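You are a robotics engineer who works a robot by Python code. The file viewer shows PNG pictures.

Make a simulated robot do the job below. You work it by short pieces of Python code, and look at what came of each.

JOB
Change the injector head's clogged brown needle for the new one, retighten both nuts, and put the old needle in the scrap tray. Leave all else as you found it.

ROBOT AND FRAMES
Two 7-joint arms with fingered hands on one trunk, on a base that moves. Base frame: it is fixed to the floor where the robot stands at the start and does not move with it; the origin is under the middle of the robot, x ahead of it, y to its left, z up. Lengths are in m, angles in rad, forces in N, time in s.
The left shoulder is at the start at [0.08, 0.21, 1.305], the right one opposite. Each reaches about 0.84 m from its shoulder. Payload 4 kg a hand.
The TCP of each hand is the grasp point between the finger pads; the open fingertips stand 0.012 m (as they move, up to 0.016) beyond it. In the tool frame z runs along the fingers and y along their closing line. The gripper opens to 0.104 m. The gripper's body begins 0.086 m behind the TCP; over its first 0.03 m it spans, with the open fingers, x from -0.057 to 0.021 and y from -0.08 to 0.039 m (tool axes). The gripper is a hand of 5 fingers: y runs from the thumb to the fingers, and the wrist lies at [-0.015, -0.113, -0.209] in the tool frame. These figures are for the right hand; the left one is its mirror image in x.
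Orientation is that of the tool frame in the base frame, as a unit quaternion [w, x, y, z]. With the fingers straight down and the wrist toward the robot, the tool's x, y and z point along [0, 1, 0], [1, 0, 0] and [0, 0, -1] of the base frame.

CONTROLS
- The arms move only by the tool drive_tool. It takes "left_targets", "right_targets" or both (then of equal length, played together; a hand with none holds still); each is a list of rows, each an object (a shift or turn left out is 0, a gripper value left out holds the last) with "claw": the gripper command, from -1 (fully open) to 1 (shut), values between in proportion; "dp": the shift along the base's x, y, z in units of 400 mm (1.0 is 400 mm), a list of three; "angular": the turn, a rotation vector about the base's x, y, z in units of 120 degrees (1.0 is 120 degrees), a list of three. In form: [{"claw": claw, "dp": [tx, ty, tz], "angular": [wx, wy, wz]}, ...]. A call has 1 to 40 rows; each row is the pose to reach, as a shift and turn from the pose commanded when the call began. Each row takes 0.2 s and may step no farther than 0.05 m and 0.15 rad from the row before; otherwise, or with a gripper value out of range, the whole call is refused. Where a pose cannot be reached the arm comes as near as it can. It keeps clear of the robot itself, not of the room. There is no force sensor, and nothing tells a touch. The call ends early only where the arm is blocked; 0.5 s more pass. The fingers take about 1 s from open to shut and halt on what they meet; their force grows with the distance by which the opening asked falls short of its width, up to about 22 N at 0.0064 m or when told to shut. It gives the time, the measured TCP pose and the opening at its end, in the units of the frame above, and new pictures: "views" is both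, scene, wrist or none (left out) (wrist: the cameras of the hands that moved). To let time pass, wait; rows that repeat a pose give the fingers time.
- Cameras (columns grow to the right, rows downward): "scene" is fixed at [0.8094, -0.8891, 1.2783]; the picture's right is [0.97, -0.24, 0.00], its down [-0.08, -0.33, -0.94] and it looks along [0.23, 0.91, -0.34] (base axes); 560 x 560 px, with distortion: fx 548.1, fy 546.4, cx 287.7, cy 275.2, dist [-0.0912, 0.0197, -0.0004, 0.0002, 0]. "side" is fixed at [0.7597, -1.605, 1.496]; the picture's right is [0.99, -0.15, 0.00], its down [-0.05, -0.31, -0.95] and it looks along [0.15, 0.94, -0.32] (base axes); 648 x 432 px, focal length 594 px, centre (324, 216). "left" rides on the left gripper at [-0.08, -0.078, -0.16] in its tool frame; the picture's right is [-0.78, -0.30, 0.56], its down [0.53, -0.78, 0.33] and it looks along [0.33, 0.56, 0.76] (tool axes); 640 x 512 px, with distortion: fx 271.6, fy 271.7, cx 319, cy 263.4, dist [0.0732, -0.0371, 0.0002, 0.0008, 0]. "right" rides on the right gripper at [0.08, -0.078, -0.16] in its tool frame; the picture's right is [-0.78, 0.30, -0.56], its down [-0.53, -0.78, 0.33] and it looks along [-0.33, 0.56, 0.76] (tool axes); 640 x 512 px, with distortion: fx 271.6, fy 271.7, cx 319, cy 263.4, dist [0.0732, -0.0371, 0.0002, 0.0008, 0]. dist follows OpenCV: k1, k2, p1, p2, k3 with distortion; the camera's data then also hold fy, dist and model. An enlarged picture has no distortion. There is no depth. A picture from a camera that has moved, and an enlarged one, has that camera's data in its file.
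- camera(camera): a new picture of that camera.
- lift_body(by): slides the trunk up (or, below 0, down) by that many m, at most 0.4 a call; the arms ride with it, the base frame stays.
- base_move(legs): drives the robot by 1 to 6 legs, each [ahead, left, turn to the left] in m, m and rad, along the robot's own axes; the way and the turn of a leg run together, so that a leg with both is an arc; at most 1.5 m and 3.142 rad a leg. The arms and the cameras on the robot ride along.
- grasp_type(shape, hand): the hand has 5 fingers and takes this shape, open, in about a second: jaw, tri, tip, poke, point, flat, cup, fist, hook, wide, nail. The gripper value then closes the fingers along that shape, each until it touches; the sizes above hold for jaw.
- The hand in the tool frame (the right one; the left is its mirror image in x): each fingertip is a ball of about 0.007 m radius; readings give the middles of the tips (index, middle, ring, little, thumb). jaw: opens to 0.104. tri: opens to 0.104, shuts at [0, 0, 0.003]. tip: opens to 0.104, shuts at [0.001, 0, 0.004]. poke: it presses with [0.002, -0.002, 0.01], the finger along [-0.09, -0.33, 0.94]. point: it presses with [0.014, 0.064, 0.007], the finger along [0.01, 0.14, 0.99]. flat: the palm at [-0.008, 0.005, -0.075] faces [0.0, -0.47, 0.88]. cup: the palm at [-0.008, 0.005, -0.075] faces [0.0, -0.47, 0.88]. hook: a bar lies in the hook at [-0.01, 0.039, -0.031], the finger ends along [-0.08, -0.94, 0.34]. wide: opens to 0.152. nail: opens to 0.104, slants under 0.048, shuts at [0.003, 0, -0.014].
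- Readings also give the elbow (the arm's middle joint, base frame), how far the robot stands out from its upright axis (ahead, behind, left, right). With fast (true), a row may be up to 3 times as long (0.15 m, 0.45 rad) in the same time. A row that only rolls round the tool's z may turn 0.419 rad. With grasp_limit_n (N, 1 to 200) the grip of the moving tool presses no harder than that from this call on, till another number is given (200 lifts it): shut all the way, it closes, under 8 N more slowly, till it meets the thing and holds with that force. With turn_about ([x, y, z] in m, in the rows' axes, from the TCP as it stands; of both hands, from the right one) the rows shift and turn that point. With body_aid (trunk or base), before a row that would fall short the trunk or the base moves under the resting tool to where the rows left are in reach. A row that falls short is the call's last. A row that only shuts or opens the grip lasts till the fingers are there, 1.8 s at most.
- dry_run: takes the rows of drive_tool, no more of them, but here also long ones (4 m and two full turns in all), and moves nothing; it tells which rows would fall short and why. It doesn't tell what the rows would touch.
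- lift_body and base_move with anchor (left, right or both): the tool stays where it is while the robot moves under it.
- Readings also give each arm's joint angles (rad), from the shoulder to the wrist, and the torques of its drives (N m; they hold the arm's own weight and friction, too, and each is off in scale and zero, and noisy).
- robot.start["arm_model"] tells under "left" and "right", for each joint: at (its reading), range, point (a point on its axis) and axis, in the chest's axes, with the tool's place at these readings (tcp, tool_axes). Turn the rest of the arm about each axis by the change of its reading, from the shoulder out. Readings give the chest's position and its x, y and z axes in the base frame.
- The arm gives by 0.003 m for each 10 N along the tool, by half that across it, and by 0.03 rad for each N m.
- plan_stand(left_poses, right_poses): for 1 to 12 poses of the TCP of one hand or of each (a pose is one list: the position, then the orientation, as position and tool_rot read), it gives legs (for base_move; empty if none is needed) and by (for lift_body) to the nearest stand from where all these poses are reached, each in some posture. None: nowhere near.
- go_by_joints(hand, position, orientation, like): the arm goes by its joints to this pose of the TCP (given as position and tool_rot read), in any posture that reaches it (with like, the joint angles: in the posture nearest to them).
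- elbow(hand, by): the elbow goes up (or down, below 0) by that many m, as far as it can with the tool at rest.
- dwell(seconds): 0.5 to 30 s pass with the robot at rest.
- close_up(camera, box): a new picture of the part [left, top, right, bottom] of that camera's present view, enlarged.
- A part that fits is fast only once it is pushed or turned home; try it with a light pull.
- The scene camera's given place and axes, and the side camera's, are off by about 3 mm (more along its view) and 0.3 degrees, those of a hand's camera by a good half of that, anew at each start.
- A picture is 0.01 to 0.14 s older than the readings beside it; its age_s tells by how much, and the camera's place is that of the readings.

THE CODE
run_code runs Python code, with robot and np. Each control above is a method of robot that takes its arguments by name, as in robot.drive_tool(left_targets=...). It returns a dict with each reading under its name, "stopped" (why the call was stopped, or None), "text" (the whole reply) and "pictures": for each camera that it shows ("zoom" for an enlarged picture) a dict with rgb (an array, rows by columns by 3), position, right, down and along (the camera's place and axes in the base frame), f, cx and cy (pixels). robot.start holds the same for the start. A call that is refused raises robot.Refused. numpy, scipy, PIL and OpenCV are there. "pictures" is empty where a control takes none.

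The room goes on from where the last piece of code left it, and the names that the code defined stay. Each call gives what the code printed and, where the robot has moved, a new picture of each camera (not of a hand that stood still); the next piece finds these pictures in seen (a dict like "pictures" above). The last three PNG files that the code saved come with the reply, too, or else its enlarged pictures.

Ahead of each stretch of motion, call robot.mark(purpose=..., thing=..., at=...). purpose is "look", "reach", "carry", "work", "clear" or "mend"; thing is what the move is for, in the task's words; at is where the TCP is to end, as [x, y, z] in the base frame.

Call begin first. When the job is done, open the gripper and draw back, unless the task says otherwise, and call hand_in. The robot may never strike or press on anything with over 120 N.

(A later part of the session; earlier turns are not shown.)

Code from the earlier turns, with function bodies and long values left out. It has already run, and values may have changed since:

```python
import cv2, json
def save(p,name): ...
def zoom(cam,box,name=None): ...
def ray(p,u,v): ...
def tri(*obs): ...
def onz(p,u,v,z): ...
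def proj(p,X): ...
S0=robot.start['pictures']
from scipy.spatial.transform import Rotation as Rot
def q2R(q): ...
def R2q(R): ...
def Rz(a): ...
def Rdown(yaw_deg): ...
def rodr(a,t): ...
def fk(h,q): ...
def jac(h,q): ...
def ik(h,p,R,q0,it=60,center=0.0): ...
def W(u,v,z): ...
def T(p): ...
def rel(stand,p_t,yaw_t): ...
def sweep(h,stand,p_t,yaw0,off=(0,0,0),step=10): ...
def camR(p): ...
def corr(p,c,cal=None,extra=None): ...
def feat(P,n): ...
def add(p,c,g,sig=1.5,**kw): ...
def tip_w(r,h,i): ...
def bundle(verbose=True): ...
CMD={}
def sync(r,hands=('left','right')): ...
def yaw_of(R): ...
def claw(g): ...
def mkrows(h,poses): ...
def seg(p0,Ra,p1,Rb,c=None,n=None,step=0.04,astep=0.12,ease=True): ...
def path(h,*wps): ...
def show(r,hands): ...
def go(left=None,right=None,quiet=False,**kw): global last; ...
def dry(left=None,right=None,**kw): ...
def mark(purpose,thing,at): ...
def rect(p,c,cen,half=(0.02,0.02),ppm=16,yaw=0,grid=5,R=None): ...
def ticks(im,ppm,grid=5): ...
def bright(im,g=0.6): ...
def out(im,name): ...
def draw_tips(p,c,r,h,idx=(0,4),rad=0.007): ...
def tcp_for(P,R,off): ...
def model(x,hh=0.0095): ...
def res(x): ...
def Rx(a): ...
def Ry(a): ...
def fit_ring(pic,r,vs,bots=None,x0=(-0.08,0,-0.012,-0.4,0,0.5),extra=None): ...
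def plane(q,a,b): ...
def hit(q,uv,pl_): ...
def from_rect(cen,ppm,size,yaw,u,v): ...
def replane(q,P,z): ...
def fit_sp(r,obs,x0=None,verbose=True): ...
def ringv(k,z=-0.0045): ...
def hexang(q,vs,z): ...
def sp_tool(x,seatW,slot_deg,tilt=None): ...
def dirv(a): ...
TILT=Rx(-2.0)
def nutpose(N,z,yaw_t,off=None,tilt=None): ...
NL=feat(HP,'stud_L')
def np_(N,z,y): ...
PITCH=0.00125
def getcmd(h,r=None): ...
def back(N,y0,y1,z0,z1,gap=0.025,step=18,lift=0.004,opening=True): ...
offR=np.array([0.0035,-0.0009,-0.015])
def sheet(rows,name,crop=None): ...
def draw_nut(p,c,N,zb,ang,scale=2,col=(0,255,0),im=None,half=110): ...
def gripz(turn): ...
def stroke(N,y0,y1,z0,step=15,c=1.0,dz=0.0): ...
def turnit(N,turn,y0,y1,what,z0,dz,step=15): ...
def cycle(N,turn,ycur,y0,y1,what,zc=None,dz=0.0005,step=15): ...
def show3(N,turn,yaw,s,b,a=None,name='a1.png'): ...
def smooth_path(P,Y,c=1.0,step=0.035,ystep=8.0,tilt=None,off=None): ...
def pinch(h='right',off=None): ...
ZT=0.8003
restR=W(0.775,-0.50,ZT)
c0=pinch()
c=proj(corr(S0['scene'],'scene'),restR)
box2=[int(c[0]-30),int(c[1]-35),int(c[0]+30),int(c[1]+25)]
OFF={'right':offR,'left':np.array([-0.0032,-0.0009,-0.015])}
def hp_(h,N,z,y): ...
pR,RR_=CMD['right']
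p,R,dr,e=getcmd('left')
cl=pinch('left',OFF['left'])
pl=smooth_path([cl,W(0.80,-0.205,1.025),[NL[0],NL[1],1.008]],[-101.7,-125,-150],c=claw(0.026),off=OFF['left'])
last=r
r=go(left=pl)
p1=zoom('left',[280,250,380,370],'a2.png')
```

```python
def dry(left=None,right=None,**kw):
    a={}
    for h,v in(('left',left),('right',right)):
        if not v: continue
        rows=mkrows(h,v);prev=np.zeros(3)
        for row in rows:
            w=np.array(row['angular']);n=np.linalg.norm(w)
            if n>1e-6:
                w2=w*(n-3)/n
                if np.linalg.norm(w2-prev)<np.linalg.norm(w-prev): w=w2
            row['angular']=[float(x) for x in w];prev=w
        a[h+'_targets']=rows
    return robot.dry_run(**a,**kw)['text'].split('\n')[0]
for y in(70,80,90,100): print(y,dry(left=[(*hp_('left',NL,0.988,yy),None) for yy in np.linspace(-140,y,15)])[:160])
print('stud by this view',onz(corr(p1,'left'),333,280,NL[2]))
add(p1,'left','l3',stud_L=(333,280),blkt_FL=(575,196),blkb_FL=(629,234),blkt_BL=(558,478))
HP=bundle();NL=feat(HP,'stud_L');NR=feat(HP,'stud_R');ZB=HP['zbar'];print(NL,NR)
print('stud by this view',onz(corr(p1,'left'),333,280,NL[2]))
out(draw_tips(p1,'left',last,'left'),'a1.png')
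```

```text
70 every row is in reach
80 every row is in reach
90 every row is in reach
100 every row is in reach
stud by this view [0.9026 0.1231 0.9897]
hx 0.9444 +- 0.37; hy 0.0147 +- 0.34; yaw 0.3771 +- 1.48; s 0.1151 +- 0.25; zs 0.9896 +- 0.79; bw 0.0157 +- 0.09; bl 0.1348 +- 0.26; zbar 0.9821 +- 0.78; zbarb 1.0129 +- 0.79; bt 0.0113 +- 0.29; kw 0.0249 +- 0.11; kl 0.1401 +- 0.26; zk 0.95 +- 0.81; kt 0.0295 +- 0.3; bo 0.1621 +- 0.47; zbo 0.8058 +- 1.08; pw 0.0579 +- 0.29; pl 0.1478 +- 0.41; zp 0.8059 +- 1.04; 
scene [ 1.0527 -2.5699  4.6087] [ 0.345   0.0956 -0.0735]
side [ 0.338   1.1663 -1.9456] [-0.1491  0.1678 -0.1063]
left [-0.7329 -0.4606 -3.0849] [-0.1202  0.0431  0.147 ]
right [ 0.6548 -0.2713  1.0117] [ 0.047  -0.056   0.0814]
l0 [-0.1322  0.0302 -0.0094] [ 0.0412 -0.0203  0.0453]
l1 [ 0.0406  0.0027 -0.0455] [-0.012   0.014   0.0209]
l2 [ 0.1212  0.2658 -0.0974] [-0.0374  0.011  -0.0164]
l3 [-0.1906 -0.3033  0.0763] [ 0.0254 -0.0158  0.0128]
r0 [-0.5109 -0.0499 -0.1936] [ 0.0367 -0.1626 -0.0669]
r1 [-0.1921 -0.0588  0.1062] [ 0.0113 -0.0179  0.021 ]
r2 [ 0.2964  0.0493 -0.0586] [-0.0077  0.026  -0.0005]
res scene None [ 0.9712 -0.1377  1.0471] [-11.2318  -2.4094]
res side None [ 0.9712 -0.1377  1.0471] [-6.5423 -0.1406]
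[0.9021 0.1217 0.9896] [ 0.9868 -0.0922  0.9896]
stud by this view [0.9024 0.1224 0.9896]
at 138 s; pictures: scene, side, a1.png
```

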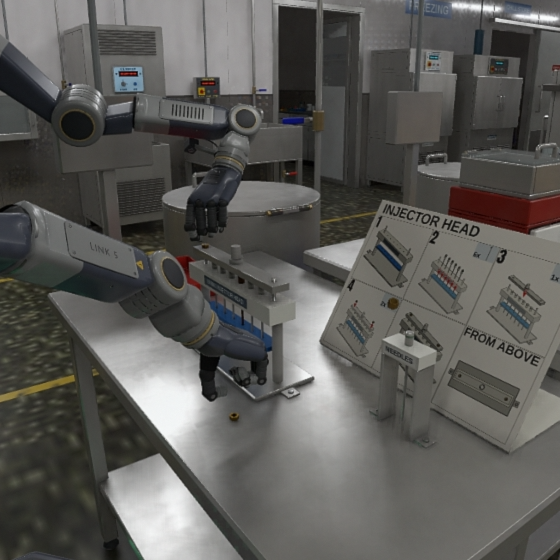

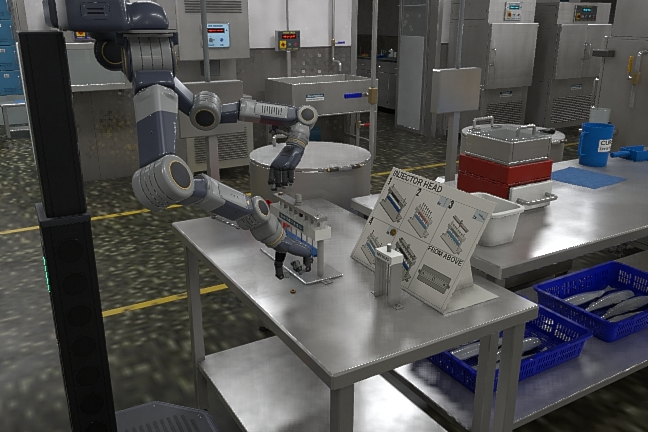

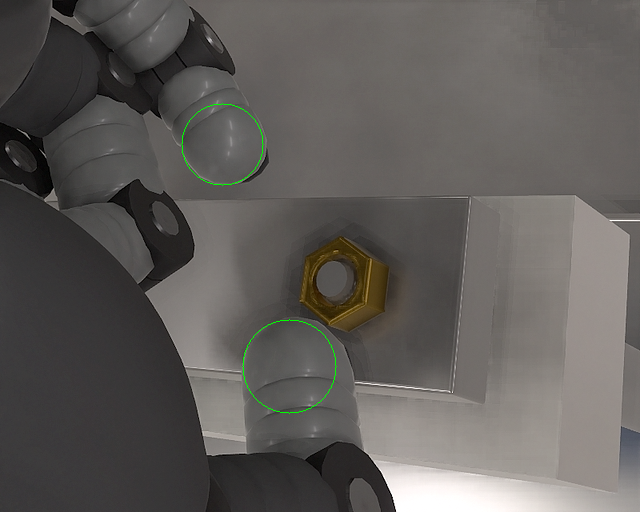

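```python
p,R,dr,e=getcmd('left');print((p-CMD['left'][0])*1e3);CMD['left'][0]=CMD['left'][0]+np.array([-0.0003,-0.0018,0])
def go1(h,pl,**kw): return go(**{h:pl},**kw)
def back(h,N,y0,y1,z0,z1,gap=0.025,step=18,lift=0.004,opening=True):
    s=np.sign(y1-y0);a=y0+s*8;b=y1-s*8
    n=int(np.ceil(abs(b-a)/step));ys=np.linspace(a,b,n+1)
    rows=[(CMD[h][0],CMD[h][1],claw(gap))] if opening else []
    for i,y in enumerate(ys): rows.append((*hp_(h,N,z0+(z1-z0)*i/n+lift,y),claw(gap)))
    rows.append((*hp_(h,N,z1,y1),claw(gap)))
    return rows
def stroke(h,N,y0,y1,z0,step=15,c=1.0,dz=0.0):
    n=int(np.ceil(abs(y1-y0)/step));ys=np.linspace(y0,y1,n+1)[1:]
    return [(*hp_(h,N,z0+np.sign(dz)*min(abs(dz),0.0005*(i+1))+PITCH*(y-y0)/360,y),c) for i,y in enumerate(ys)]
HBOX={'right':[270,255,370,355],'left':[270,255,370,355]};SBOX={'right':[245,250,305,310],'left':[176,218,236,278]}
def report(h,r): print('err',((np.array(r[h+'_position'])-CMD[h][0])*1e3).round(1),'yaw',round((yaw_of(q2R(r[h+'_tool_rot']))-21.6+180)%360-180,1),'gap',r[h+'_finger_gap'],'tips',[tip_w(r,h,i) for i in(0,4)],'q',r[h+'_joint angles'][3],r[h+'_joint angles'][5:],'tq7',r[h+'_joint torques'][6],'chest',r['chest position'][2])
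def turnit(h,N,turn,y0,y1,z0,dz,step=15,**kw):
    pl=[(CMD[h][0],CMD[h][1],1.0)]+stroke(h,N,y0,y1,z0,step=step,dz=dz)
    mark('work',h+' nut',pl[-1][0]);r=go1(h,pl,quiet=True,**kw)
    b=zoom(h,HBOX[h]);s=zoom('scene',SBOX[h]);print('turn',turn+y1-y0,end=' ');report(h,r)
    return turn+y1-y0,b,s
def cycle(h,N,turn,ycur,y0,y1,zc=None,dz=0.0005,step=15,**kw):
    z0=gripz(turn) if zc is None else zc
    pl=back(h,N,ycur,y0,pinch(h,OFF[h])[2],z0)
    mark('reach',h+' nut',pl[-1][0]);r=go1(h,pl,quiet=True)
    a=zoom(h,HBOX[h]);s0=zoom('scene',SBOX[h])
    print('err0',((np.array(r[h+'_position'])-CMD[h][0])*1e3).round(1),end=' ')
    t,b,s=turnit(h,N,turn,y0,y1,z0,dz,step,**kw)
    return t,a,b,s,s0
NLl=np.array([0.9022,0.1220,NL[2]]);OFF['left']=np.array([-0.0028,-0.0009,-0.015])
g=hp_('left',NLl,ZB+0.0045,-150)
mark('reach','left nut',g[0])
r=go(left=path('left',(g[0]+[0,0,0.008],g[1],claw(0.023),dict(n=2,ease=False)),(g[0],g[1],claw(0.023),dict(n=2))),quiet=True);report('left',r)
a=zoom('left',HBOX['left'])
mark('work','left nut',g[0])
r=go(left=[(g[0],g[1],1.0)],grasp_limit_n=200,quiet=True);report('left',r)
b0=zoom('left',HBOX['left'])
r=go(left=stroke('left',NLl,-150,-120,ZB+0.0045,step=6),quiet=True);report('left',r)
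b=zoom('left',HBOX['left']);s=zoom('scene',SBOX['left'])
sheet([(a,b0),(b,s)],'a1.png')
```

```text
[-0.7521 -1.7346  0.0442]
err [0.2 0.7 1.6] yaw -149.9 gap 0.0235 tips [array([0.8901, 0.108 , 0.9878]), array([0.9144, 0.1367, 0.9895])] q 0.349 [-1.782, -2.271] tq7 -0.08 chest 1.4048
err [0.5 0.2 1.8] yaw -149.9 gap 0.0139 tips [array([0.8944, 0.112 , 0.9877]), array([0.9118, 0.1315, 0.9892])] q 0.349 [-1.782, -2.271] tq7 -0.03 chest 1.4047
err [ 0.7 -0.6  3.7] yaw -120.0 gap 0.0093 tips [array([0.901 , 0.1098, 0.9902]), array([0.9058, 0.1332, 0.991 ])] q 0.782 [-1.67, -1.782] tq7 0.01 chest 1.4047
at 141 s; pictures: scene, left, side, a1.png
```

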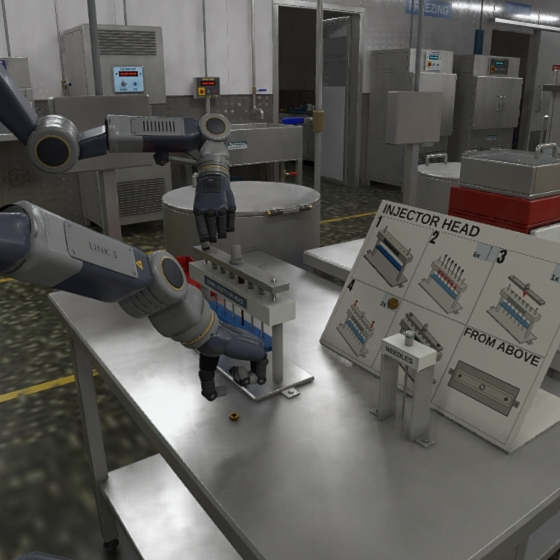

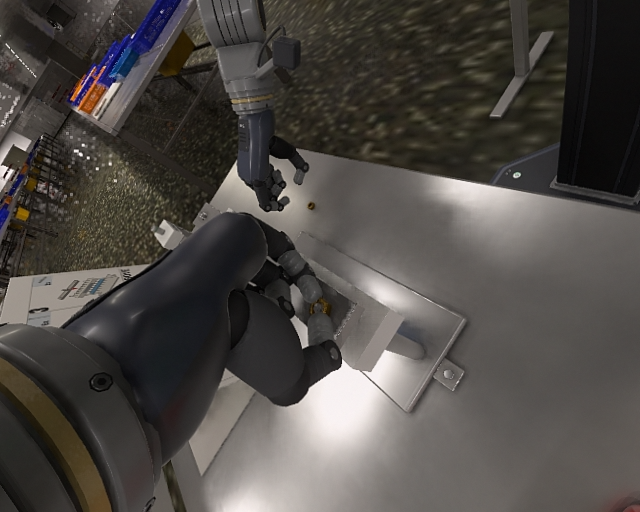

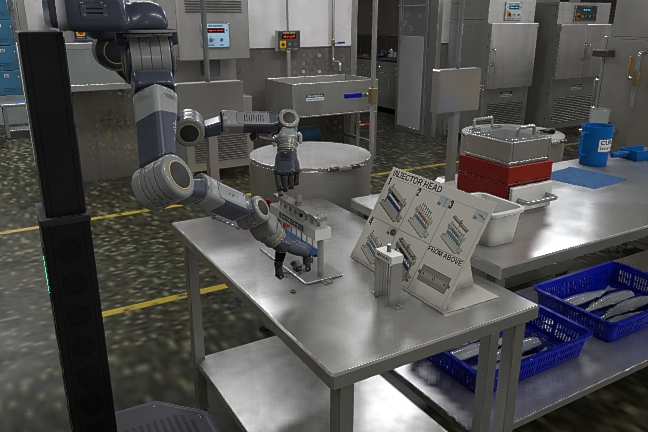

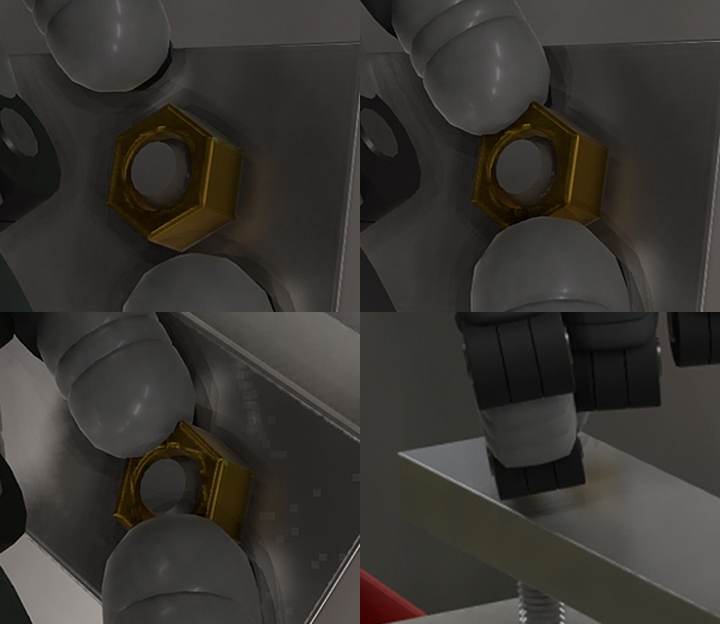

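```python
def rectnut(p,c,N,z,yaw=21.6,ppm=20,half=0.012):
    im=bright(rect(p,c,[N[0],N[1],z],(half,half),ppm,yaw=yaw),0.7);im=np.ascontiguousarray(im);h=im.shape[0]//2
    for a in range(0,360,10):
        d=np.array([np.cos(np.radians(a)),-np.sin(np.radians(a))]);L=0.0095 if a%60==0 else 0.0105
        cv2.line(im,tuple((h+d*L*1000*ppm).astype(int)),tuple((h+d*0.0115*1000*ppm).astype(int)),(0,255,0) if a%60==0 else (255,255,0),1)
    cv2.drawMarker(im,(h,h),(255,0,0),cv2.MARKER_CROSS,9,1)
    return im
out(np.hstack([rectnut(x,'left',NLl,ZB+0.0068) for x in(a,b0,b)]),'a1.png')
print(last['left_fingertips'])
```

```text
[[-0.003, 0.0109, -0.0144], [0.0091, -0.0035, -0.0579], [0.0245, -0.0057, -0.0638], [0.037, -0.0054, -0.0696], [-0.0017, -0.0129, -0.0161]]
at 141 s; pictures: a1.png
```

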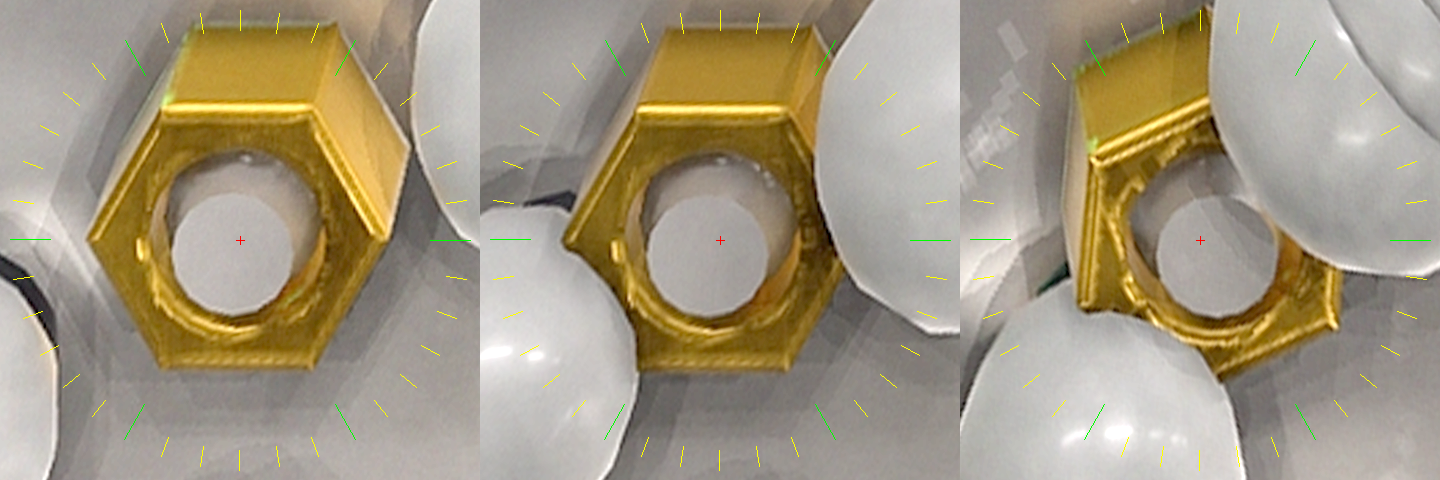

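```python
OFF['left']=np.array([-0.0026,-0.0009,-0.015])
pl=stroke('left',NLl,-120,90,ZB+0.0052,dz=0.001)
mark('work','left nut',pl[-1][0]);r=go(left=pl,grasp_limit_n=12,quiet=True);report('left',r)
turnL=240.0
b=zoom('left',HBOX['left']);s=zoom('scene',SBOX['left'])
out(np.hstack([rectnut(b,'left',NLl,ZB+0.0068+0.0008),cv2.resize(s['rgb'][130:430,130:430],(480,480))]),'a1.png')
```

```text
err [-1.1 -0.7  1.5] yaw 89.7 gap 0.0093 tips [array([0.8978, 0.1332, 0.9903]), array([0.9047, 0.1098, 0.9911])] q 0.742 [-1.93, 2.159] tq7 0.12 chest 1.4049
at 144 s; pictures: scene, left, side, a1.png
```

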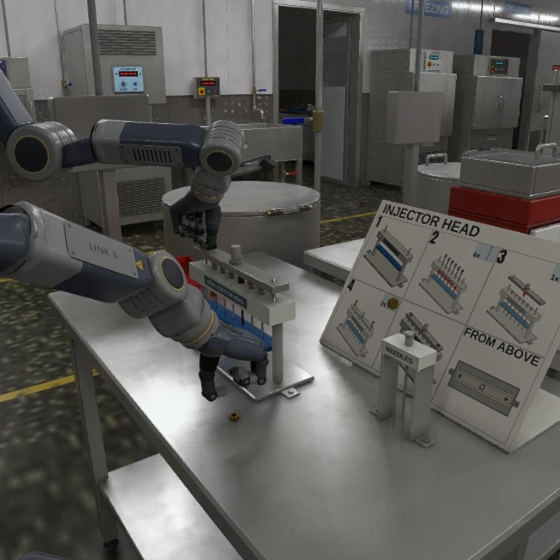

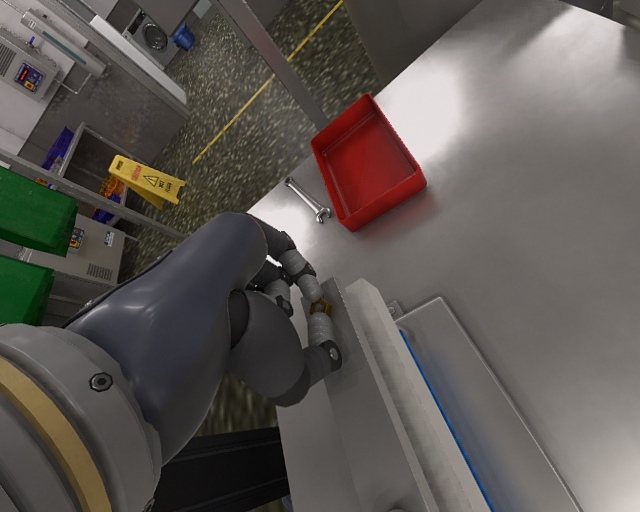

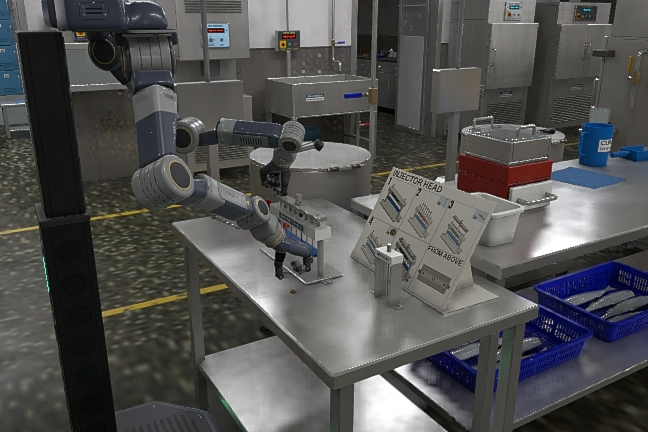

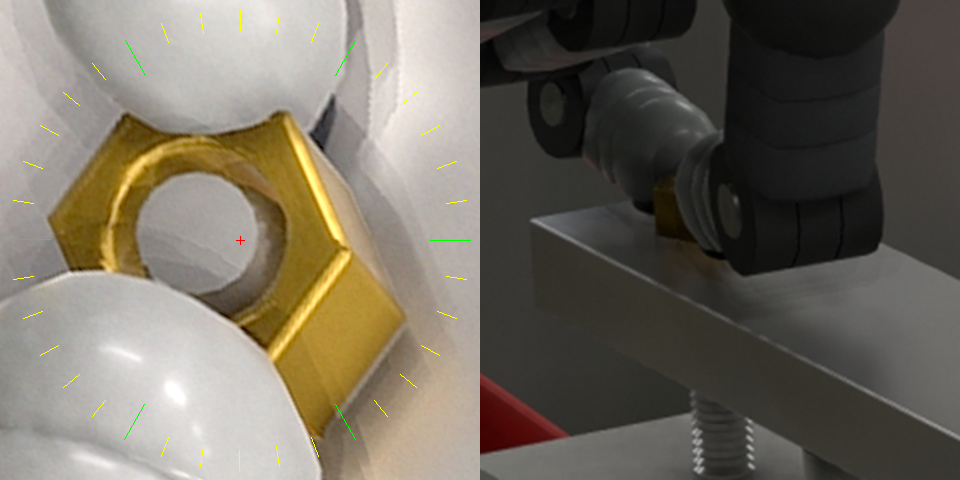

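```python
rows_=[];turnL=236.0
for k in range(4):
    turnL,a,b,s,s0=cycle('left',NLl,turnL,90,-150,90);rows_.append((a,b,s))
    if not 0.005<last['left_finger_gap']<0.015 or last['stopped']: break
sheet(rows_,'a1.png')
```

```text
err0 [ 0.5 -0.2  3. ] turn 476.0 err [-0.7 -0.3  0.7] yaw 89.7 gap 0.008 tips [array([0.8979, 0.1323, 0.9893]), array([0.9059, 0.11  , 0.9905])] q 0.728 [-1.936, 2.162] tq7 0.07 chest 1.4062
err0 [0.9 1.1 1.2] turn 716.0 err [-1.1 -0.5  1.1] yaw 90.3 gap 0.0087 tips [array([0.898 , 0.1322, 0.9897]), array([0.9056, 0.1097, 0.9914])] q 0.724 [-1.936, 2.182] tq7 -0.04 chest 1.4055
err0 [ 0.5 -0.6  1.6] turn 956.0 err [-1.  -1.7 -0. ] yaw 90.0 gap 0.0098 tips [array([0.8976, 0.132 , 0.9891]), array([0.9048, 0.1095, 0.9901])] q 0.731 [-1.934, 2.185] tq7 0.03 chest 1.4056
err0 [ 0.2 -1.2  0.5] turn 1196.0 err [ 0.1 -0.6  0.4] yaw 90.0 gap 0.0086 tips [array([0.899 , 0.1317, 0.9893]), array([0.9056, 0.1088, 0.9893])] q 0.737 [-1.937, 2.185] tq7 0.14 chest 1.4066
at 178 s; pictures: scene, side, a1.png
```

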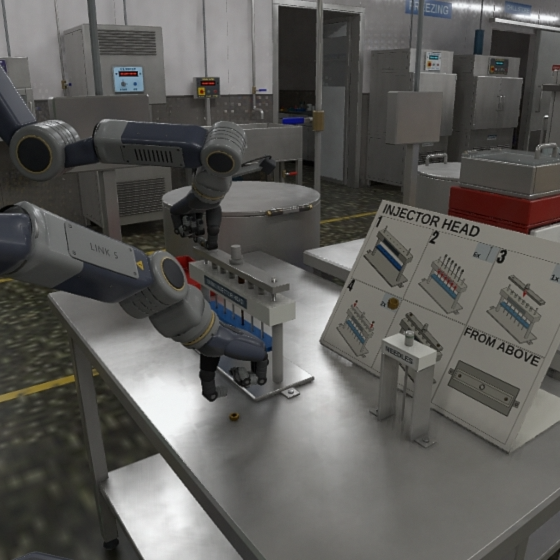

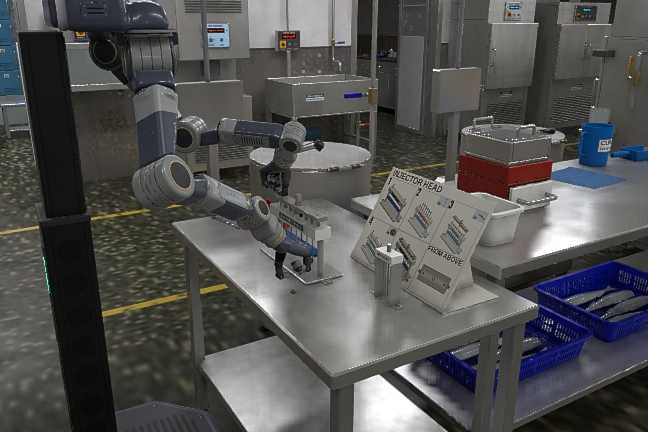

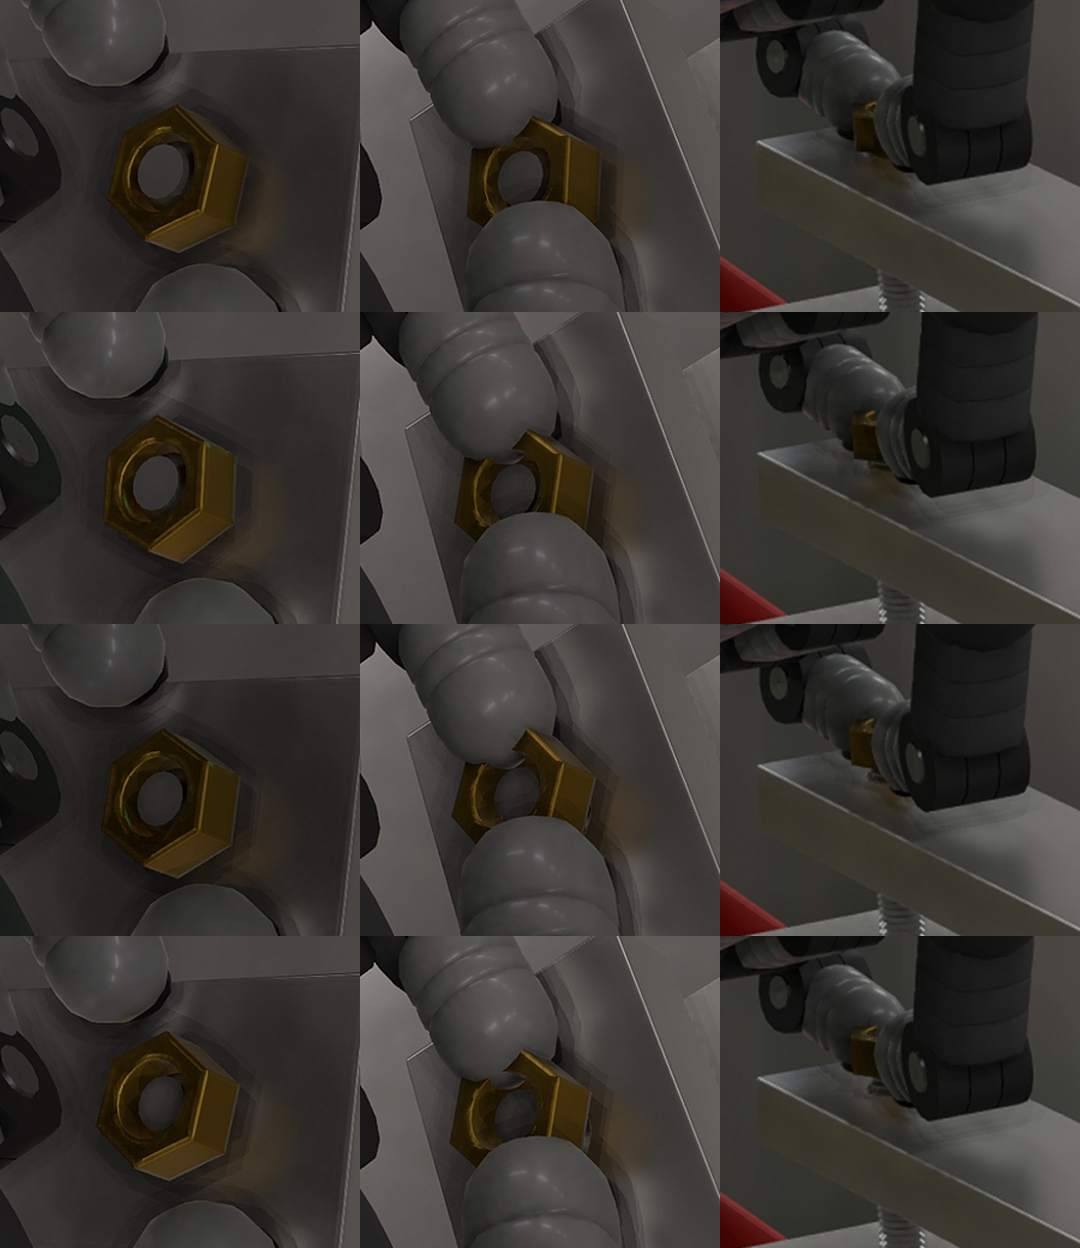

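```python
turnL,a,b,s,s0=cycle('left',NLl,turnL,90,-150,90,dz=0.002)
show3(NL,turnL,90,s,b,a)
```

```text
err0 [ 1.1 -0.8  1. ] turn 1436.0 err [-1.2 -0.9 -0.4] yaw 89.9 gap 0.009 tips [array([0.8981, 0.1321, 0.9915]), array([0.904 , 0.1107, 0.991 ])] q 0.738 [-1.946, 2.194] tq7 0.07 chest 1.4048
at 187 s; pictures: scene, side, a1.png
```

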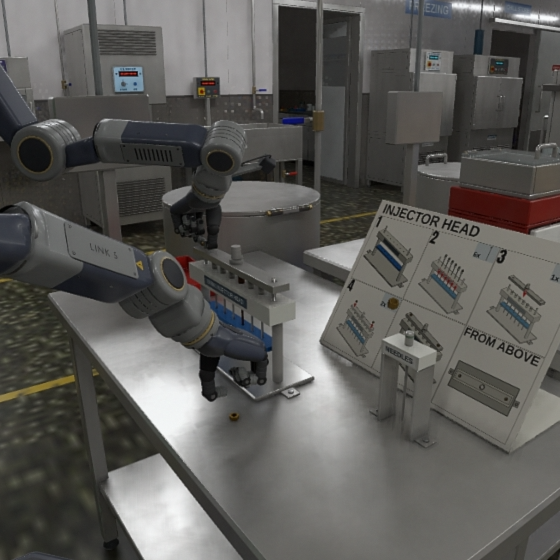

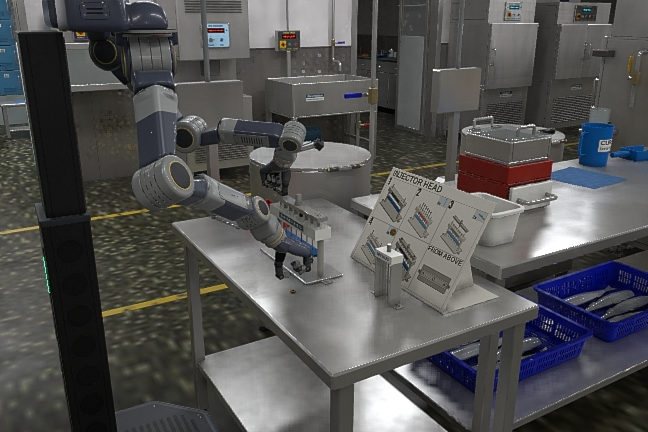

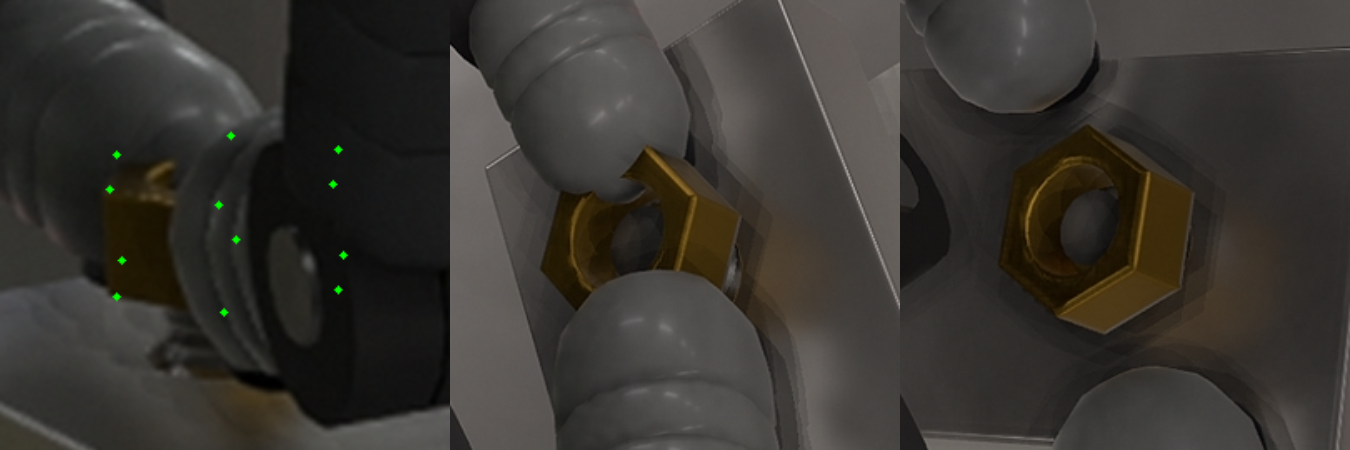

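```python
turnL,a,b,s,s0=cycle('left',NLl,turnL,90,-150,90,dz=0.003)
show3(NL,turnL,90,s,b,a)
```

```text
err0 [ 1.3 -1.2  1.6] turn 1676.0 err [-2.2  1.1 -0.5] yaw 90.0 gap 0.0068 tips [array([0.898 , 0.1331, 0.9919]), array([0.9044, 0.1115, 0.993 ])] q 0.744 [-1.955, 2.187] tq7 0.02 chest 1.4054
at 195 s; pictures: scene, side, a1.png
```

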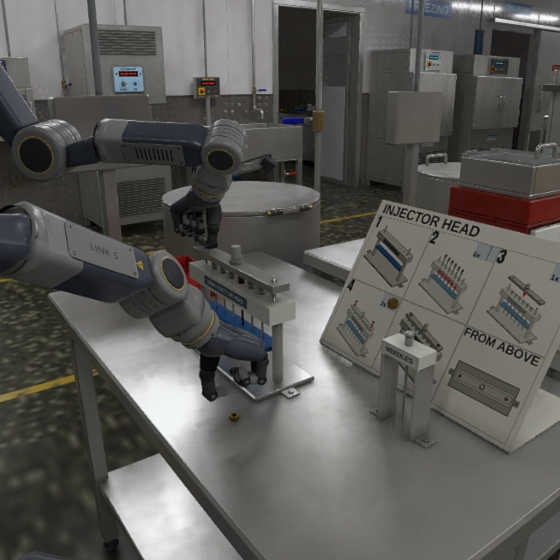

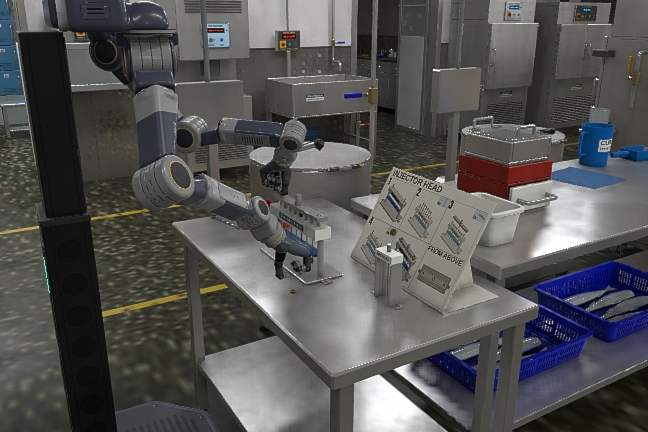

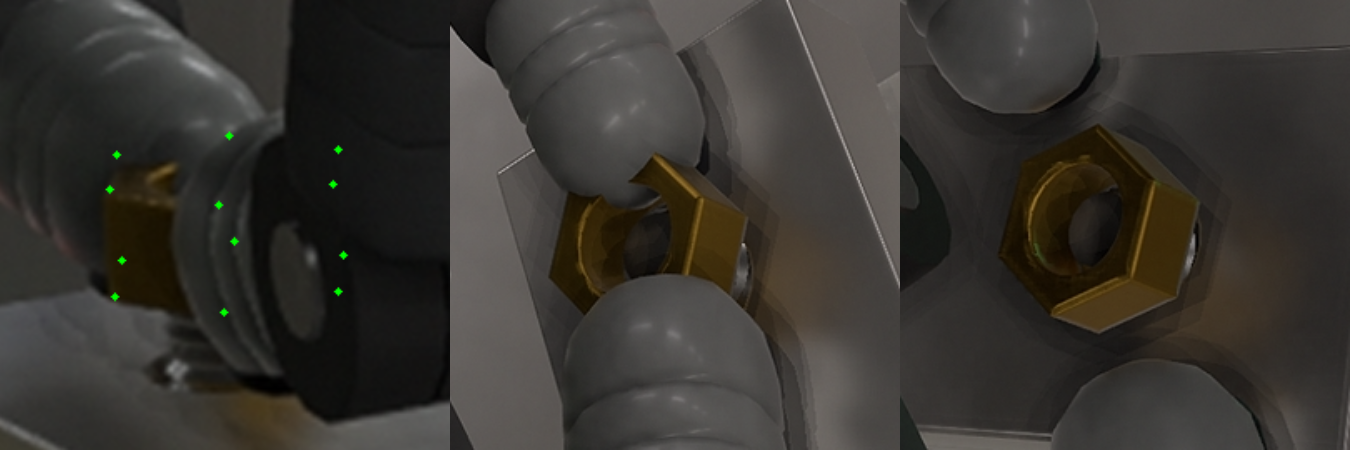

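```python
z=pinch('left',OFF['left'])[2];print(z)
for y in(105,120,130): print(y,dry(left=stroke('left',NLl,90,y,z,step=8)))
print(ik('left',Rz(np.radians(19.37)).T@(hp_('left',NLl,z,120)[0]-np.array(last['chest position'])),Rz(np.radians(19.37)).T@hp_('left',NLl,z,120)[1],last['left_joint angles']))
```

```text
0.9928714771899281
105 every row is in reach
120 every row is in reach
130 every row is in reach
(array([-0.568 ,  1.0408,  0.0864,  0.2813, -0.3824, -1.9337,  2.6577]), np.float64(6.221712461067576e-06))
at 195 s; pictures: scene, side
```

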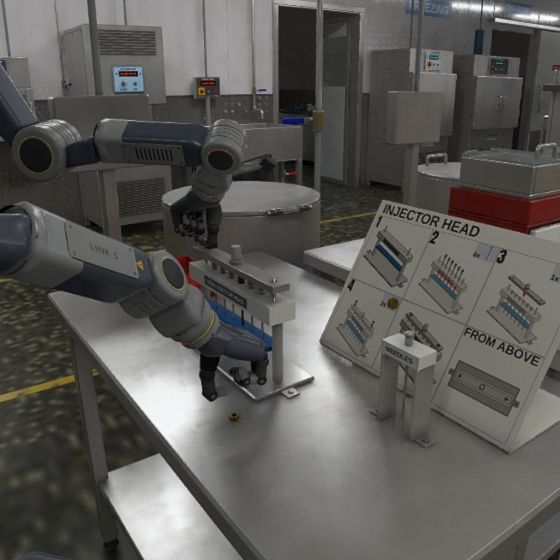

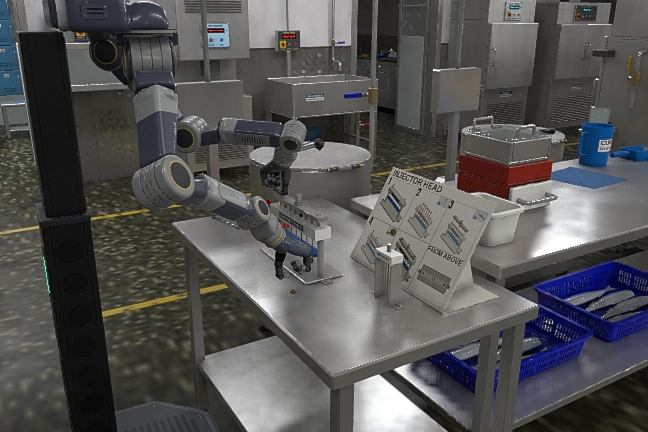

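```python
pl=stroke('left',NLl,90,120,z,step=8,dz=0.0012)
mark('work','left nut',pl[-1][0]);r=go(left=pl,quiet=True);report('left',r);turnL+=30
b=zoom('left',HBOX['left']);s=zoom('scene',SBOX['left']);show3(NL,turnL,120,s,b)
```

```text
err [-0.4  0.6 -0. ] yaw 119.7 gap 0.0069 tips [array([0.895 , 0.1301, 0.9937]), array([0.9117, 0.1154, 0.9946])] q 0.33 [-1.957, 2.651] tq7 0.04 chest 1.4054
at 197 s; pictures: scene, left, side, a1.png
```

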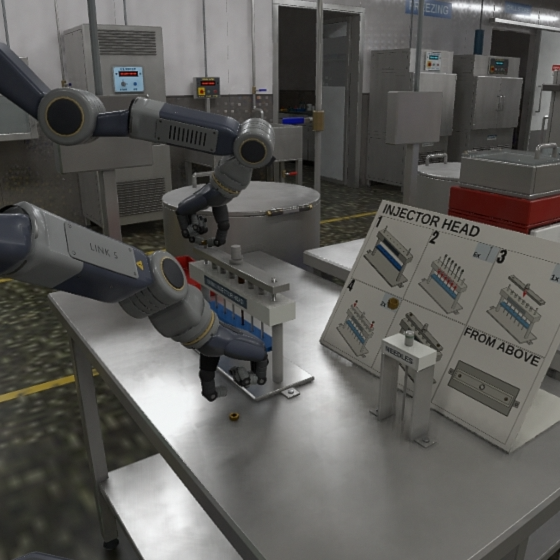

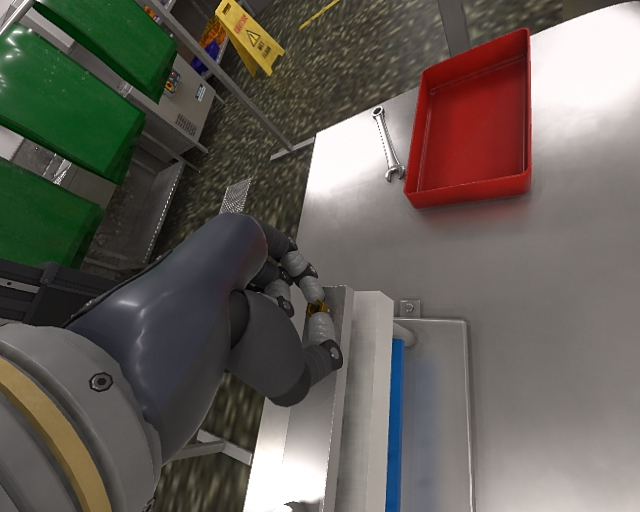

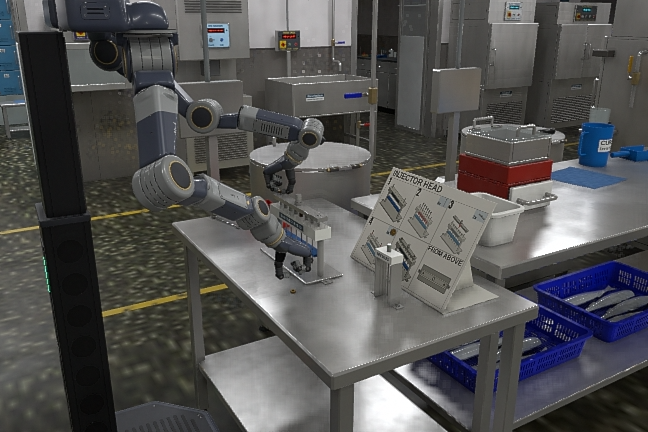

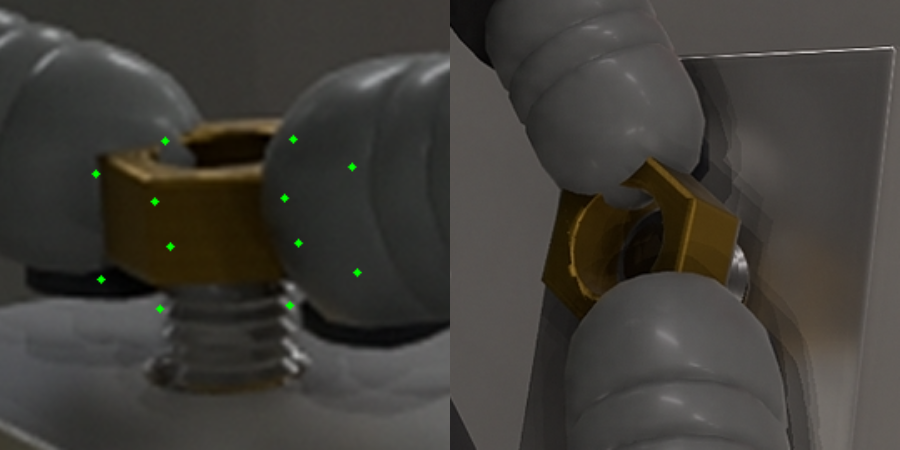

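```python
restL=W(0.775,-0.17,ZT)
c0=pinch('left',OFF['left'])
pl=smooth_path([c0,c0+[0,0,0.008],c0+[0,0,0.02],W(0.80,-0.19,1.0),W(0.775,-0.17,0.90),restL+[0,0,0.03],restL+[0,0,0.014],restL+[0,0,0.0072]],[120,120,112,40,-5,-15,-15,-15],off=OFF['left'])
print(len(pl),dry(left=pl))
mark('carry','left nut',pl[-1][0])
r=go(left=pl,quiet=True);report('left',r)
o5=zoom('left',HBOX['left'])
pL,RL=CMD['left']
mark('clear','left nut',pL)
r=go(left=[(pL-[0,0,0.001],RL,claw(0.014)),(pL-[0,0,0.001],RL,claw(0.026))],quiet=True);report('left',r)
o6=zoom('left',HBOX['left'])
sheet([(o5,o6)],'a1.png')
```

```text
22 every row is in reach
err [-0.8  1.3 -0.2] yaw -14.9 gap 0.0071 tips [array([0.7927, 0.1266, 0.8068]), array([0.7715, 0.1252, 0.8068])] q 1.276 [-0.473, 0.541] tq7 0.05 chest 1.406
err [-1.5  0.5  1.1] yaw -14.9 gap 0.0272 tips [array([0.8011, 0.1279, 0.8084]), array([0.7614, 0.1243, 0.808 ])] q 1.276 [-0.476, 0.539] tq7 -0.02 chest 1.4059
at 203 s; pictures: scene, left, side, a1.png
```

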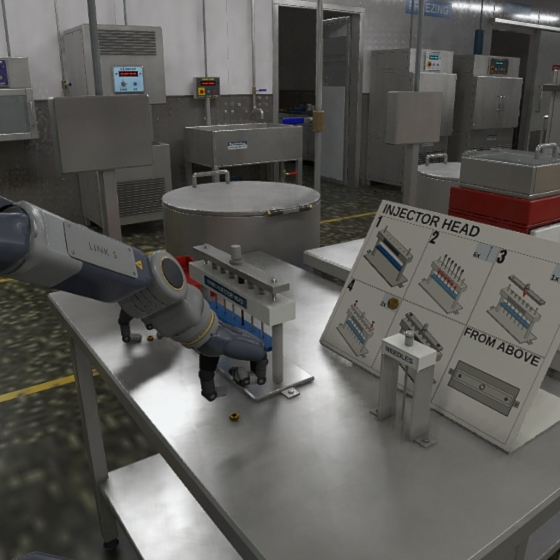

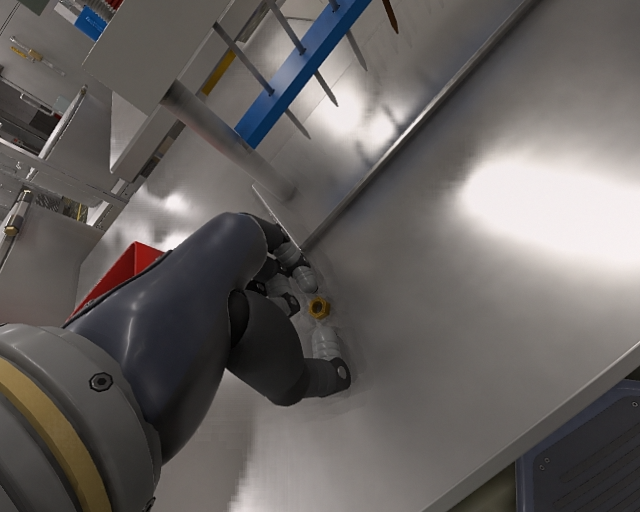

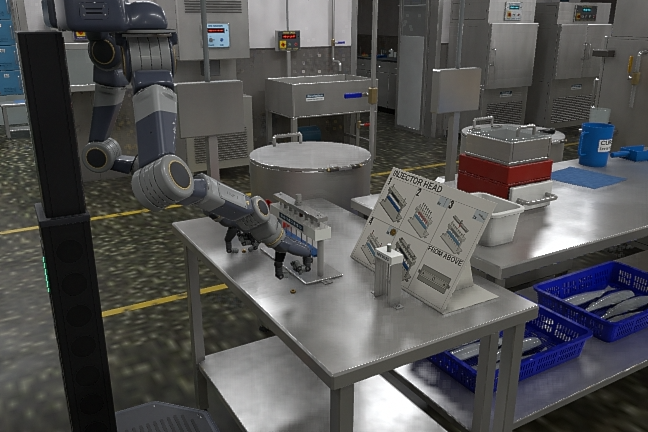

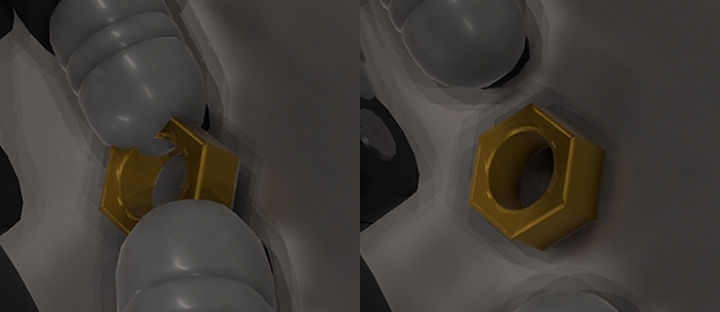

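```python
HC=np.array([HP['hx'],HP['hy'],0]);HY=np.degrees(HP['yaw']);print(HY)
c0=pinch('left',OFF['left'])
pl=smooth_path([c0,c0+[0,0,0.03],W(0.775,-0.20,0.98),W(0.83,-0.28,1.05),HC+[0,0,1.052]],[-15,-15,-12,-4,0],c=None,off=OFF['left'])
Rb_=Rdown(HY);hov=HC+[0,0,1.037]
pl[-1]=(hov,Rb_,None);pl[-2]=(pl[-2][0],Rot.from_matrix(np.array([pl[-2][1],Rb_])).mean().as_matrix(),None)
print(dry(left=pl))
mark('reach','clamp bar',hov)
r=go(left=pl)
r=robot.grasp_type(shape='tri',hand='left');last=r
u1=zoom('left',[300,170,520,400],'a1.png')
u2=zoom('scene',[180,200,300,320],'a2.png')
```

```text
21.608983913790997
every row is in reach
left t 206.2 pos [0.9463 0.0152 1.0343] err mm [ 1.8653  0.4686 -2.7   ] rot err deg [ 0.06  0.09 -0.17] yaw 21.4 gap 0.026
   q [-0.819, 0.531, 0.105, 1.346, -0.485, -1.386, 0.717] tq [0.27, 11.15, -0.53, 6.19, -0.46, 0.69, -0.03] stopped None
at 208 s; pictures: scene, left, side, a1.png, a2.png
```

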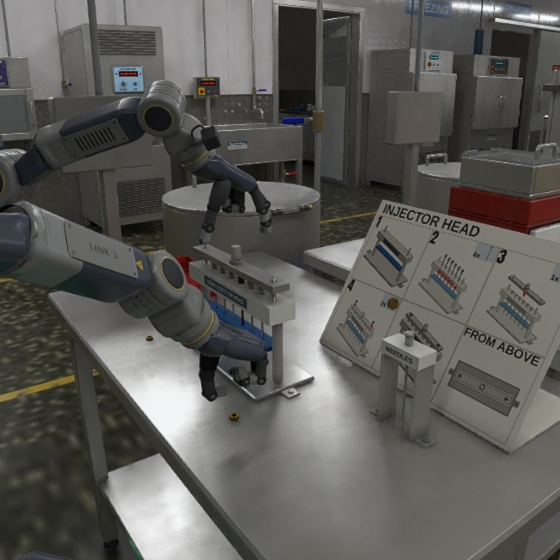

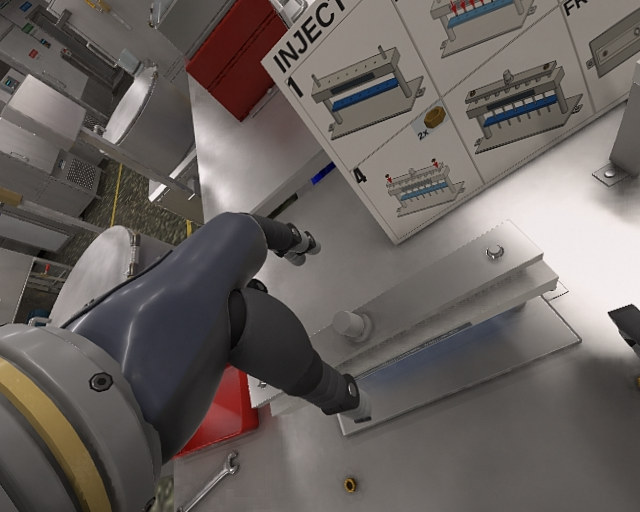

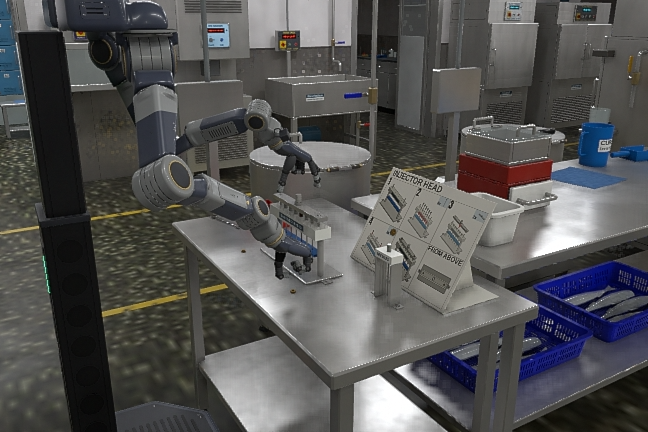

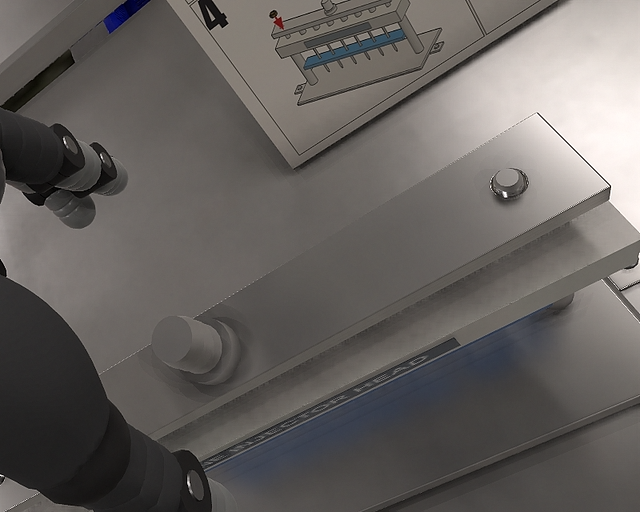

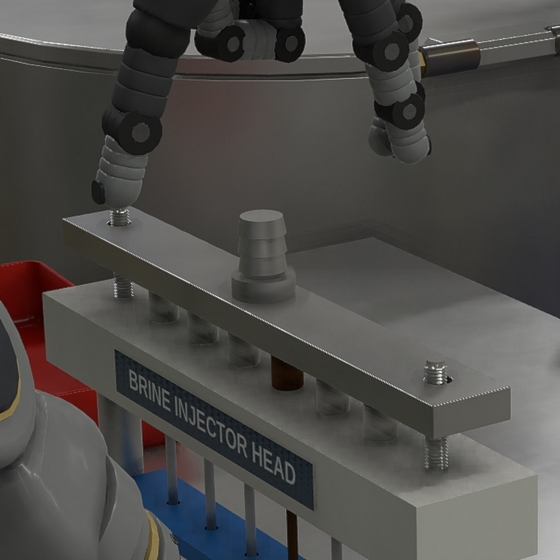

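```python
gB=tcp_for(HC+[0,0,0.9755],Rb_,np.array([0,-0.001,0.0035]))
mark('reach','clamp bar',gB)
r=go(left=path('left',(gB+[0,0,0.012],Rb_,claw(0.05),dict(n=3,ease=False)),(gB,Rb_,claw(0.046),dict(n=2))));print(r['left_fingertips'],[T(tip_w(r,'left',i)-HC) for i in(0,1,4)])
u3=zoom('left',[280,230,400,380],'a1.png')
u4=zoom('scene',[200,225,270,295],'a2.png')
```

```text
left t 209.9 pos [0.9451 0.0133 0.9793] err mm [-0.2644 -1.7996  0.3   ] rot err deg [ 0.09 -0.06 -0.1 ] yaw 21.5 gap 0.0456
   q [-0.815, 0.475, 0.098, 1.232, -0.499, -1.236, 0.803] tq [-0.16, 10.51, -0.69, 6.34, -0.53, 0.56, -0.01] stopped None
[[-0.0091, 0.0303, 0.0039], [0.0096, 0.0301, 0.004], [0.0253, -0.0083, -0.0549], [0.0353, -0.0077, -0.0618], [0.0001, -0.0311, 0.003]] [array([ 0.0304, -0.0107,  0.9754]), array([0.0302, 0.008 , 0.9754]), array([-0.031 , -0.0015,  0.9762])]
at 210 s; pictures: scene, left, side, a1.png, a2.png
```

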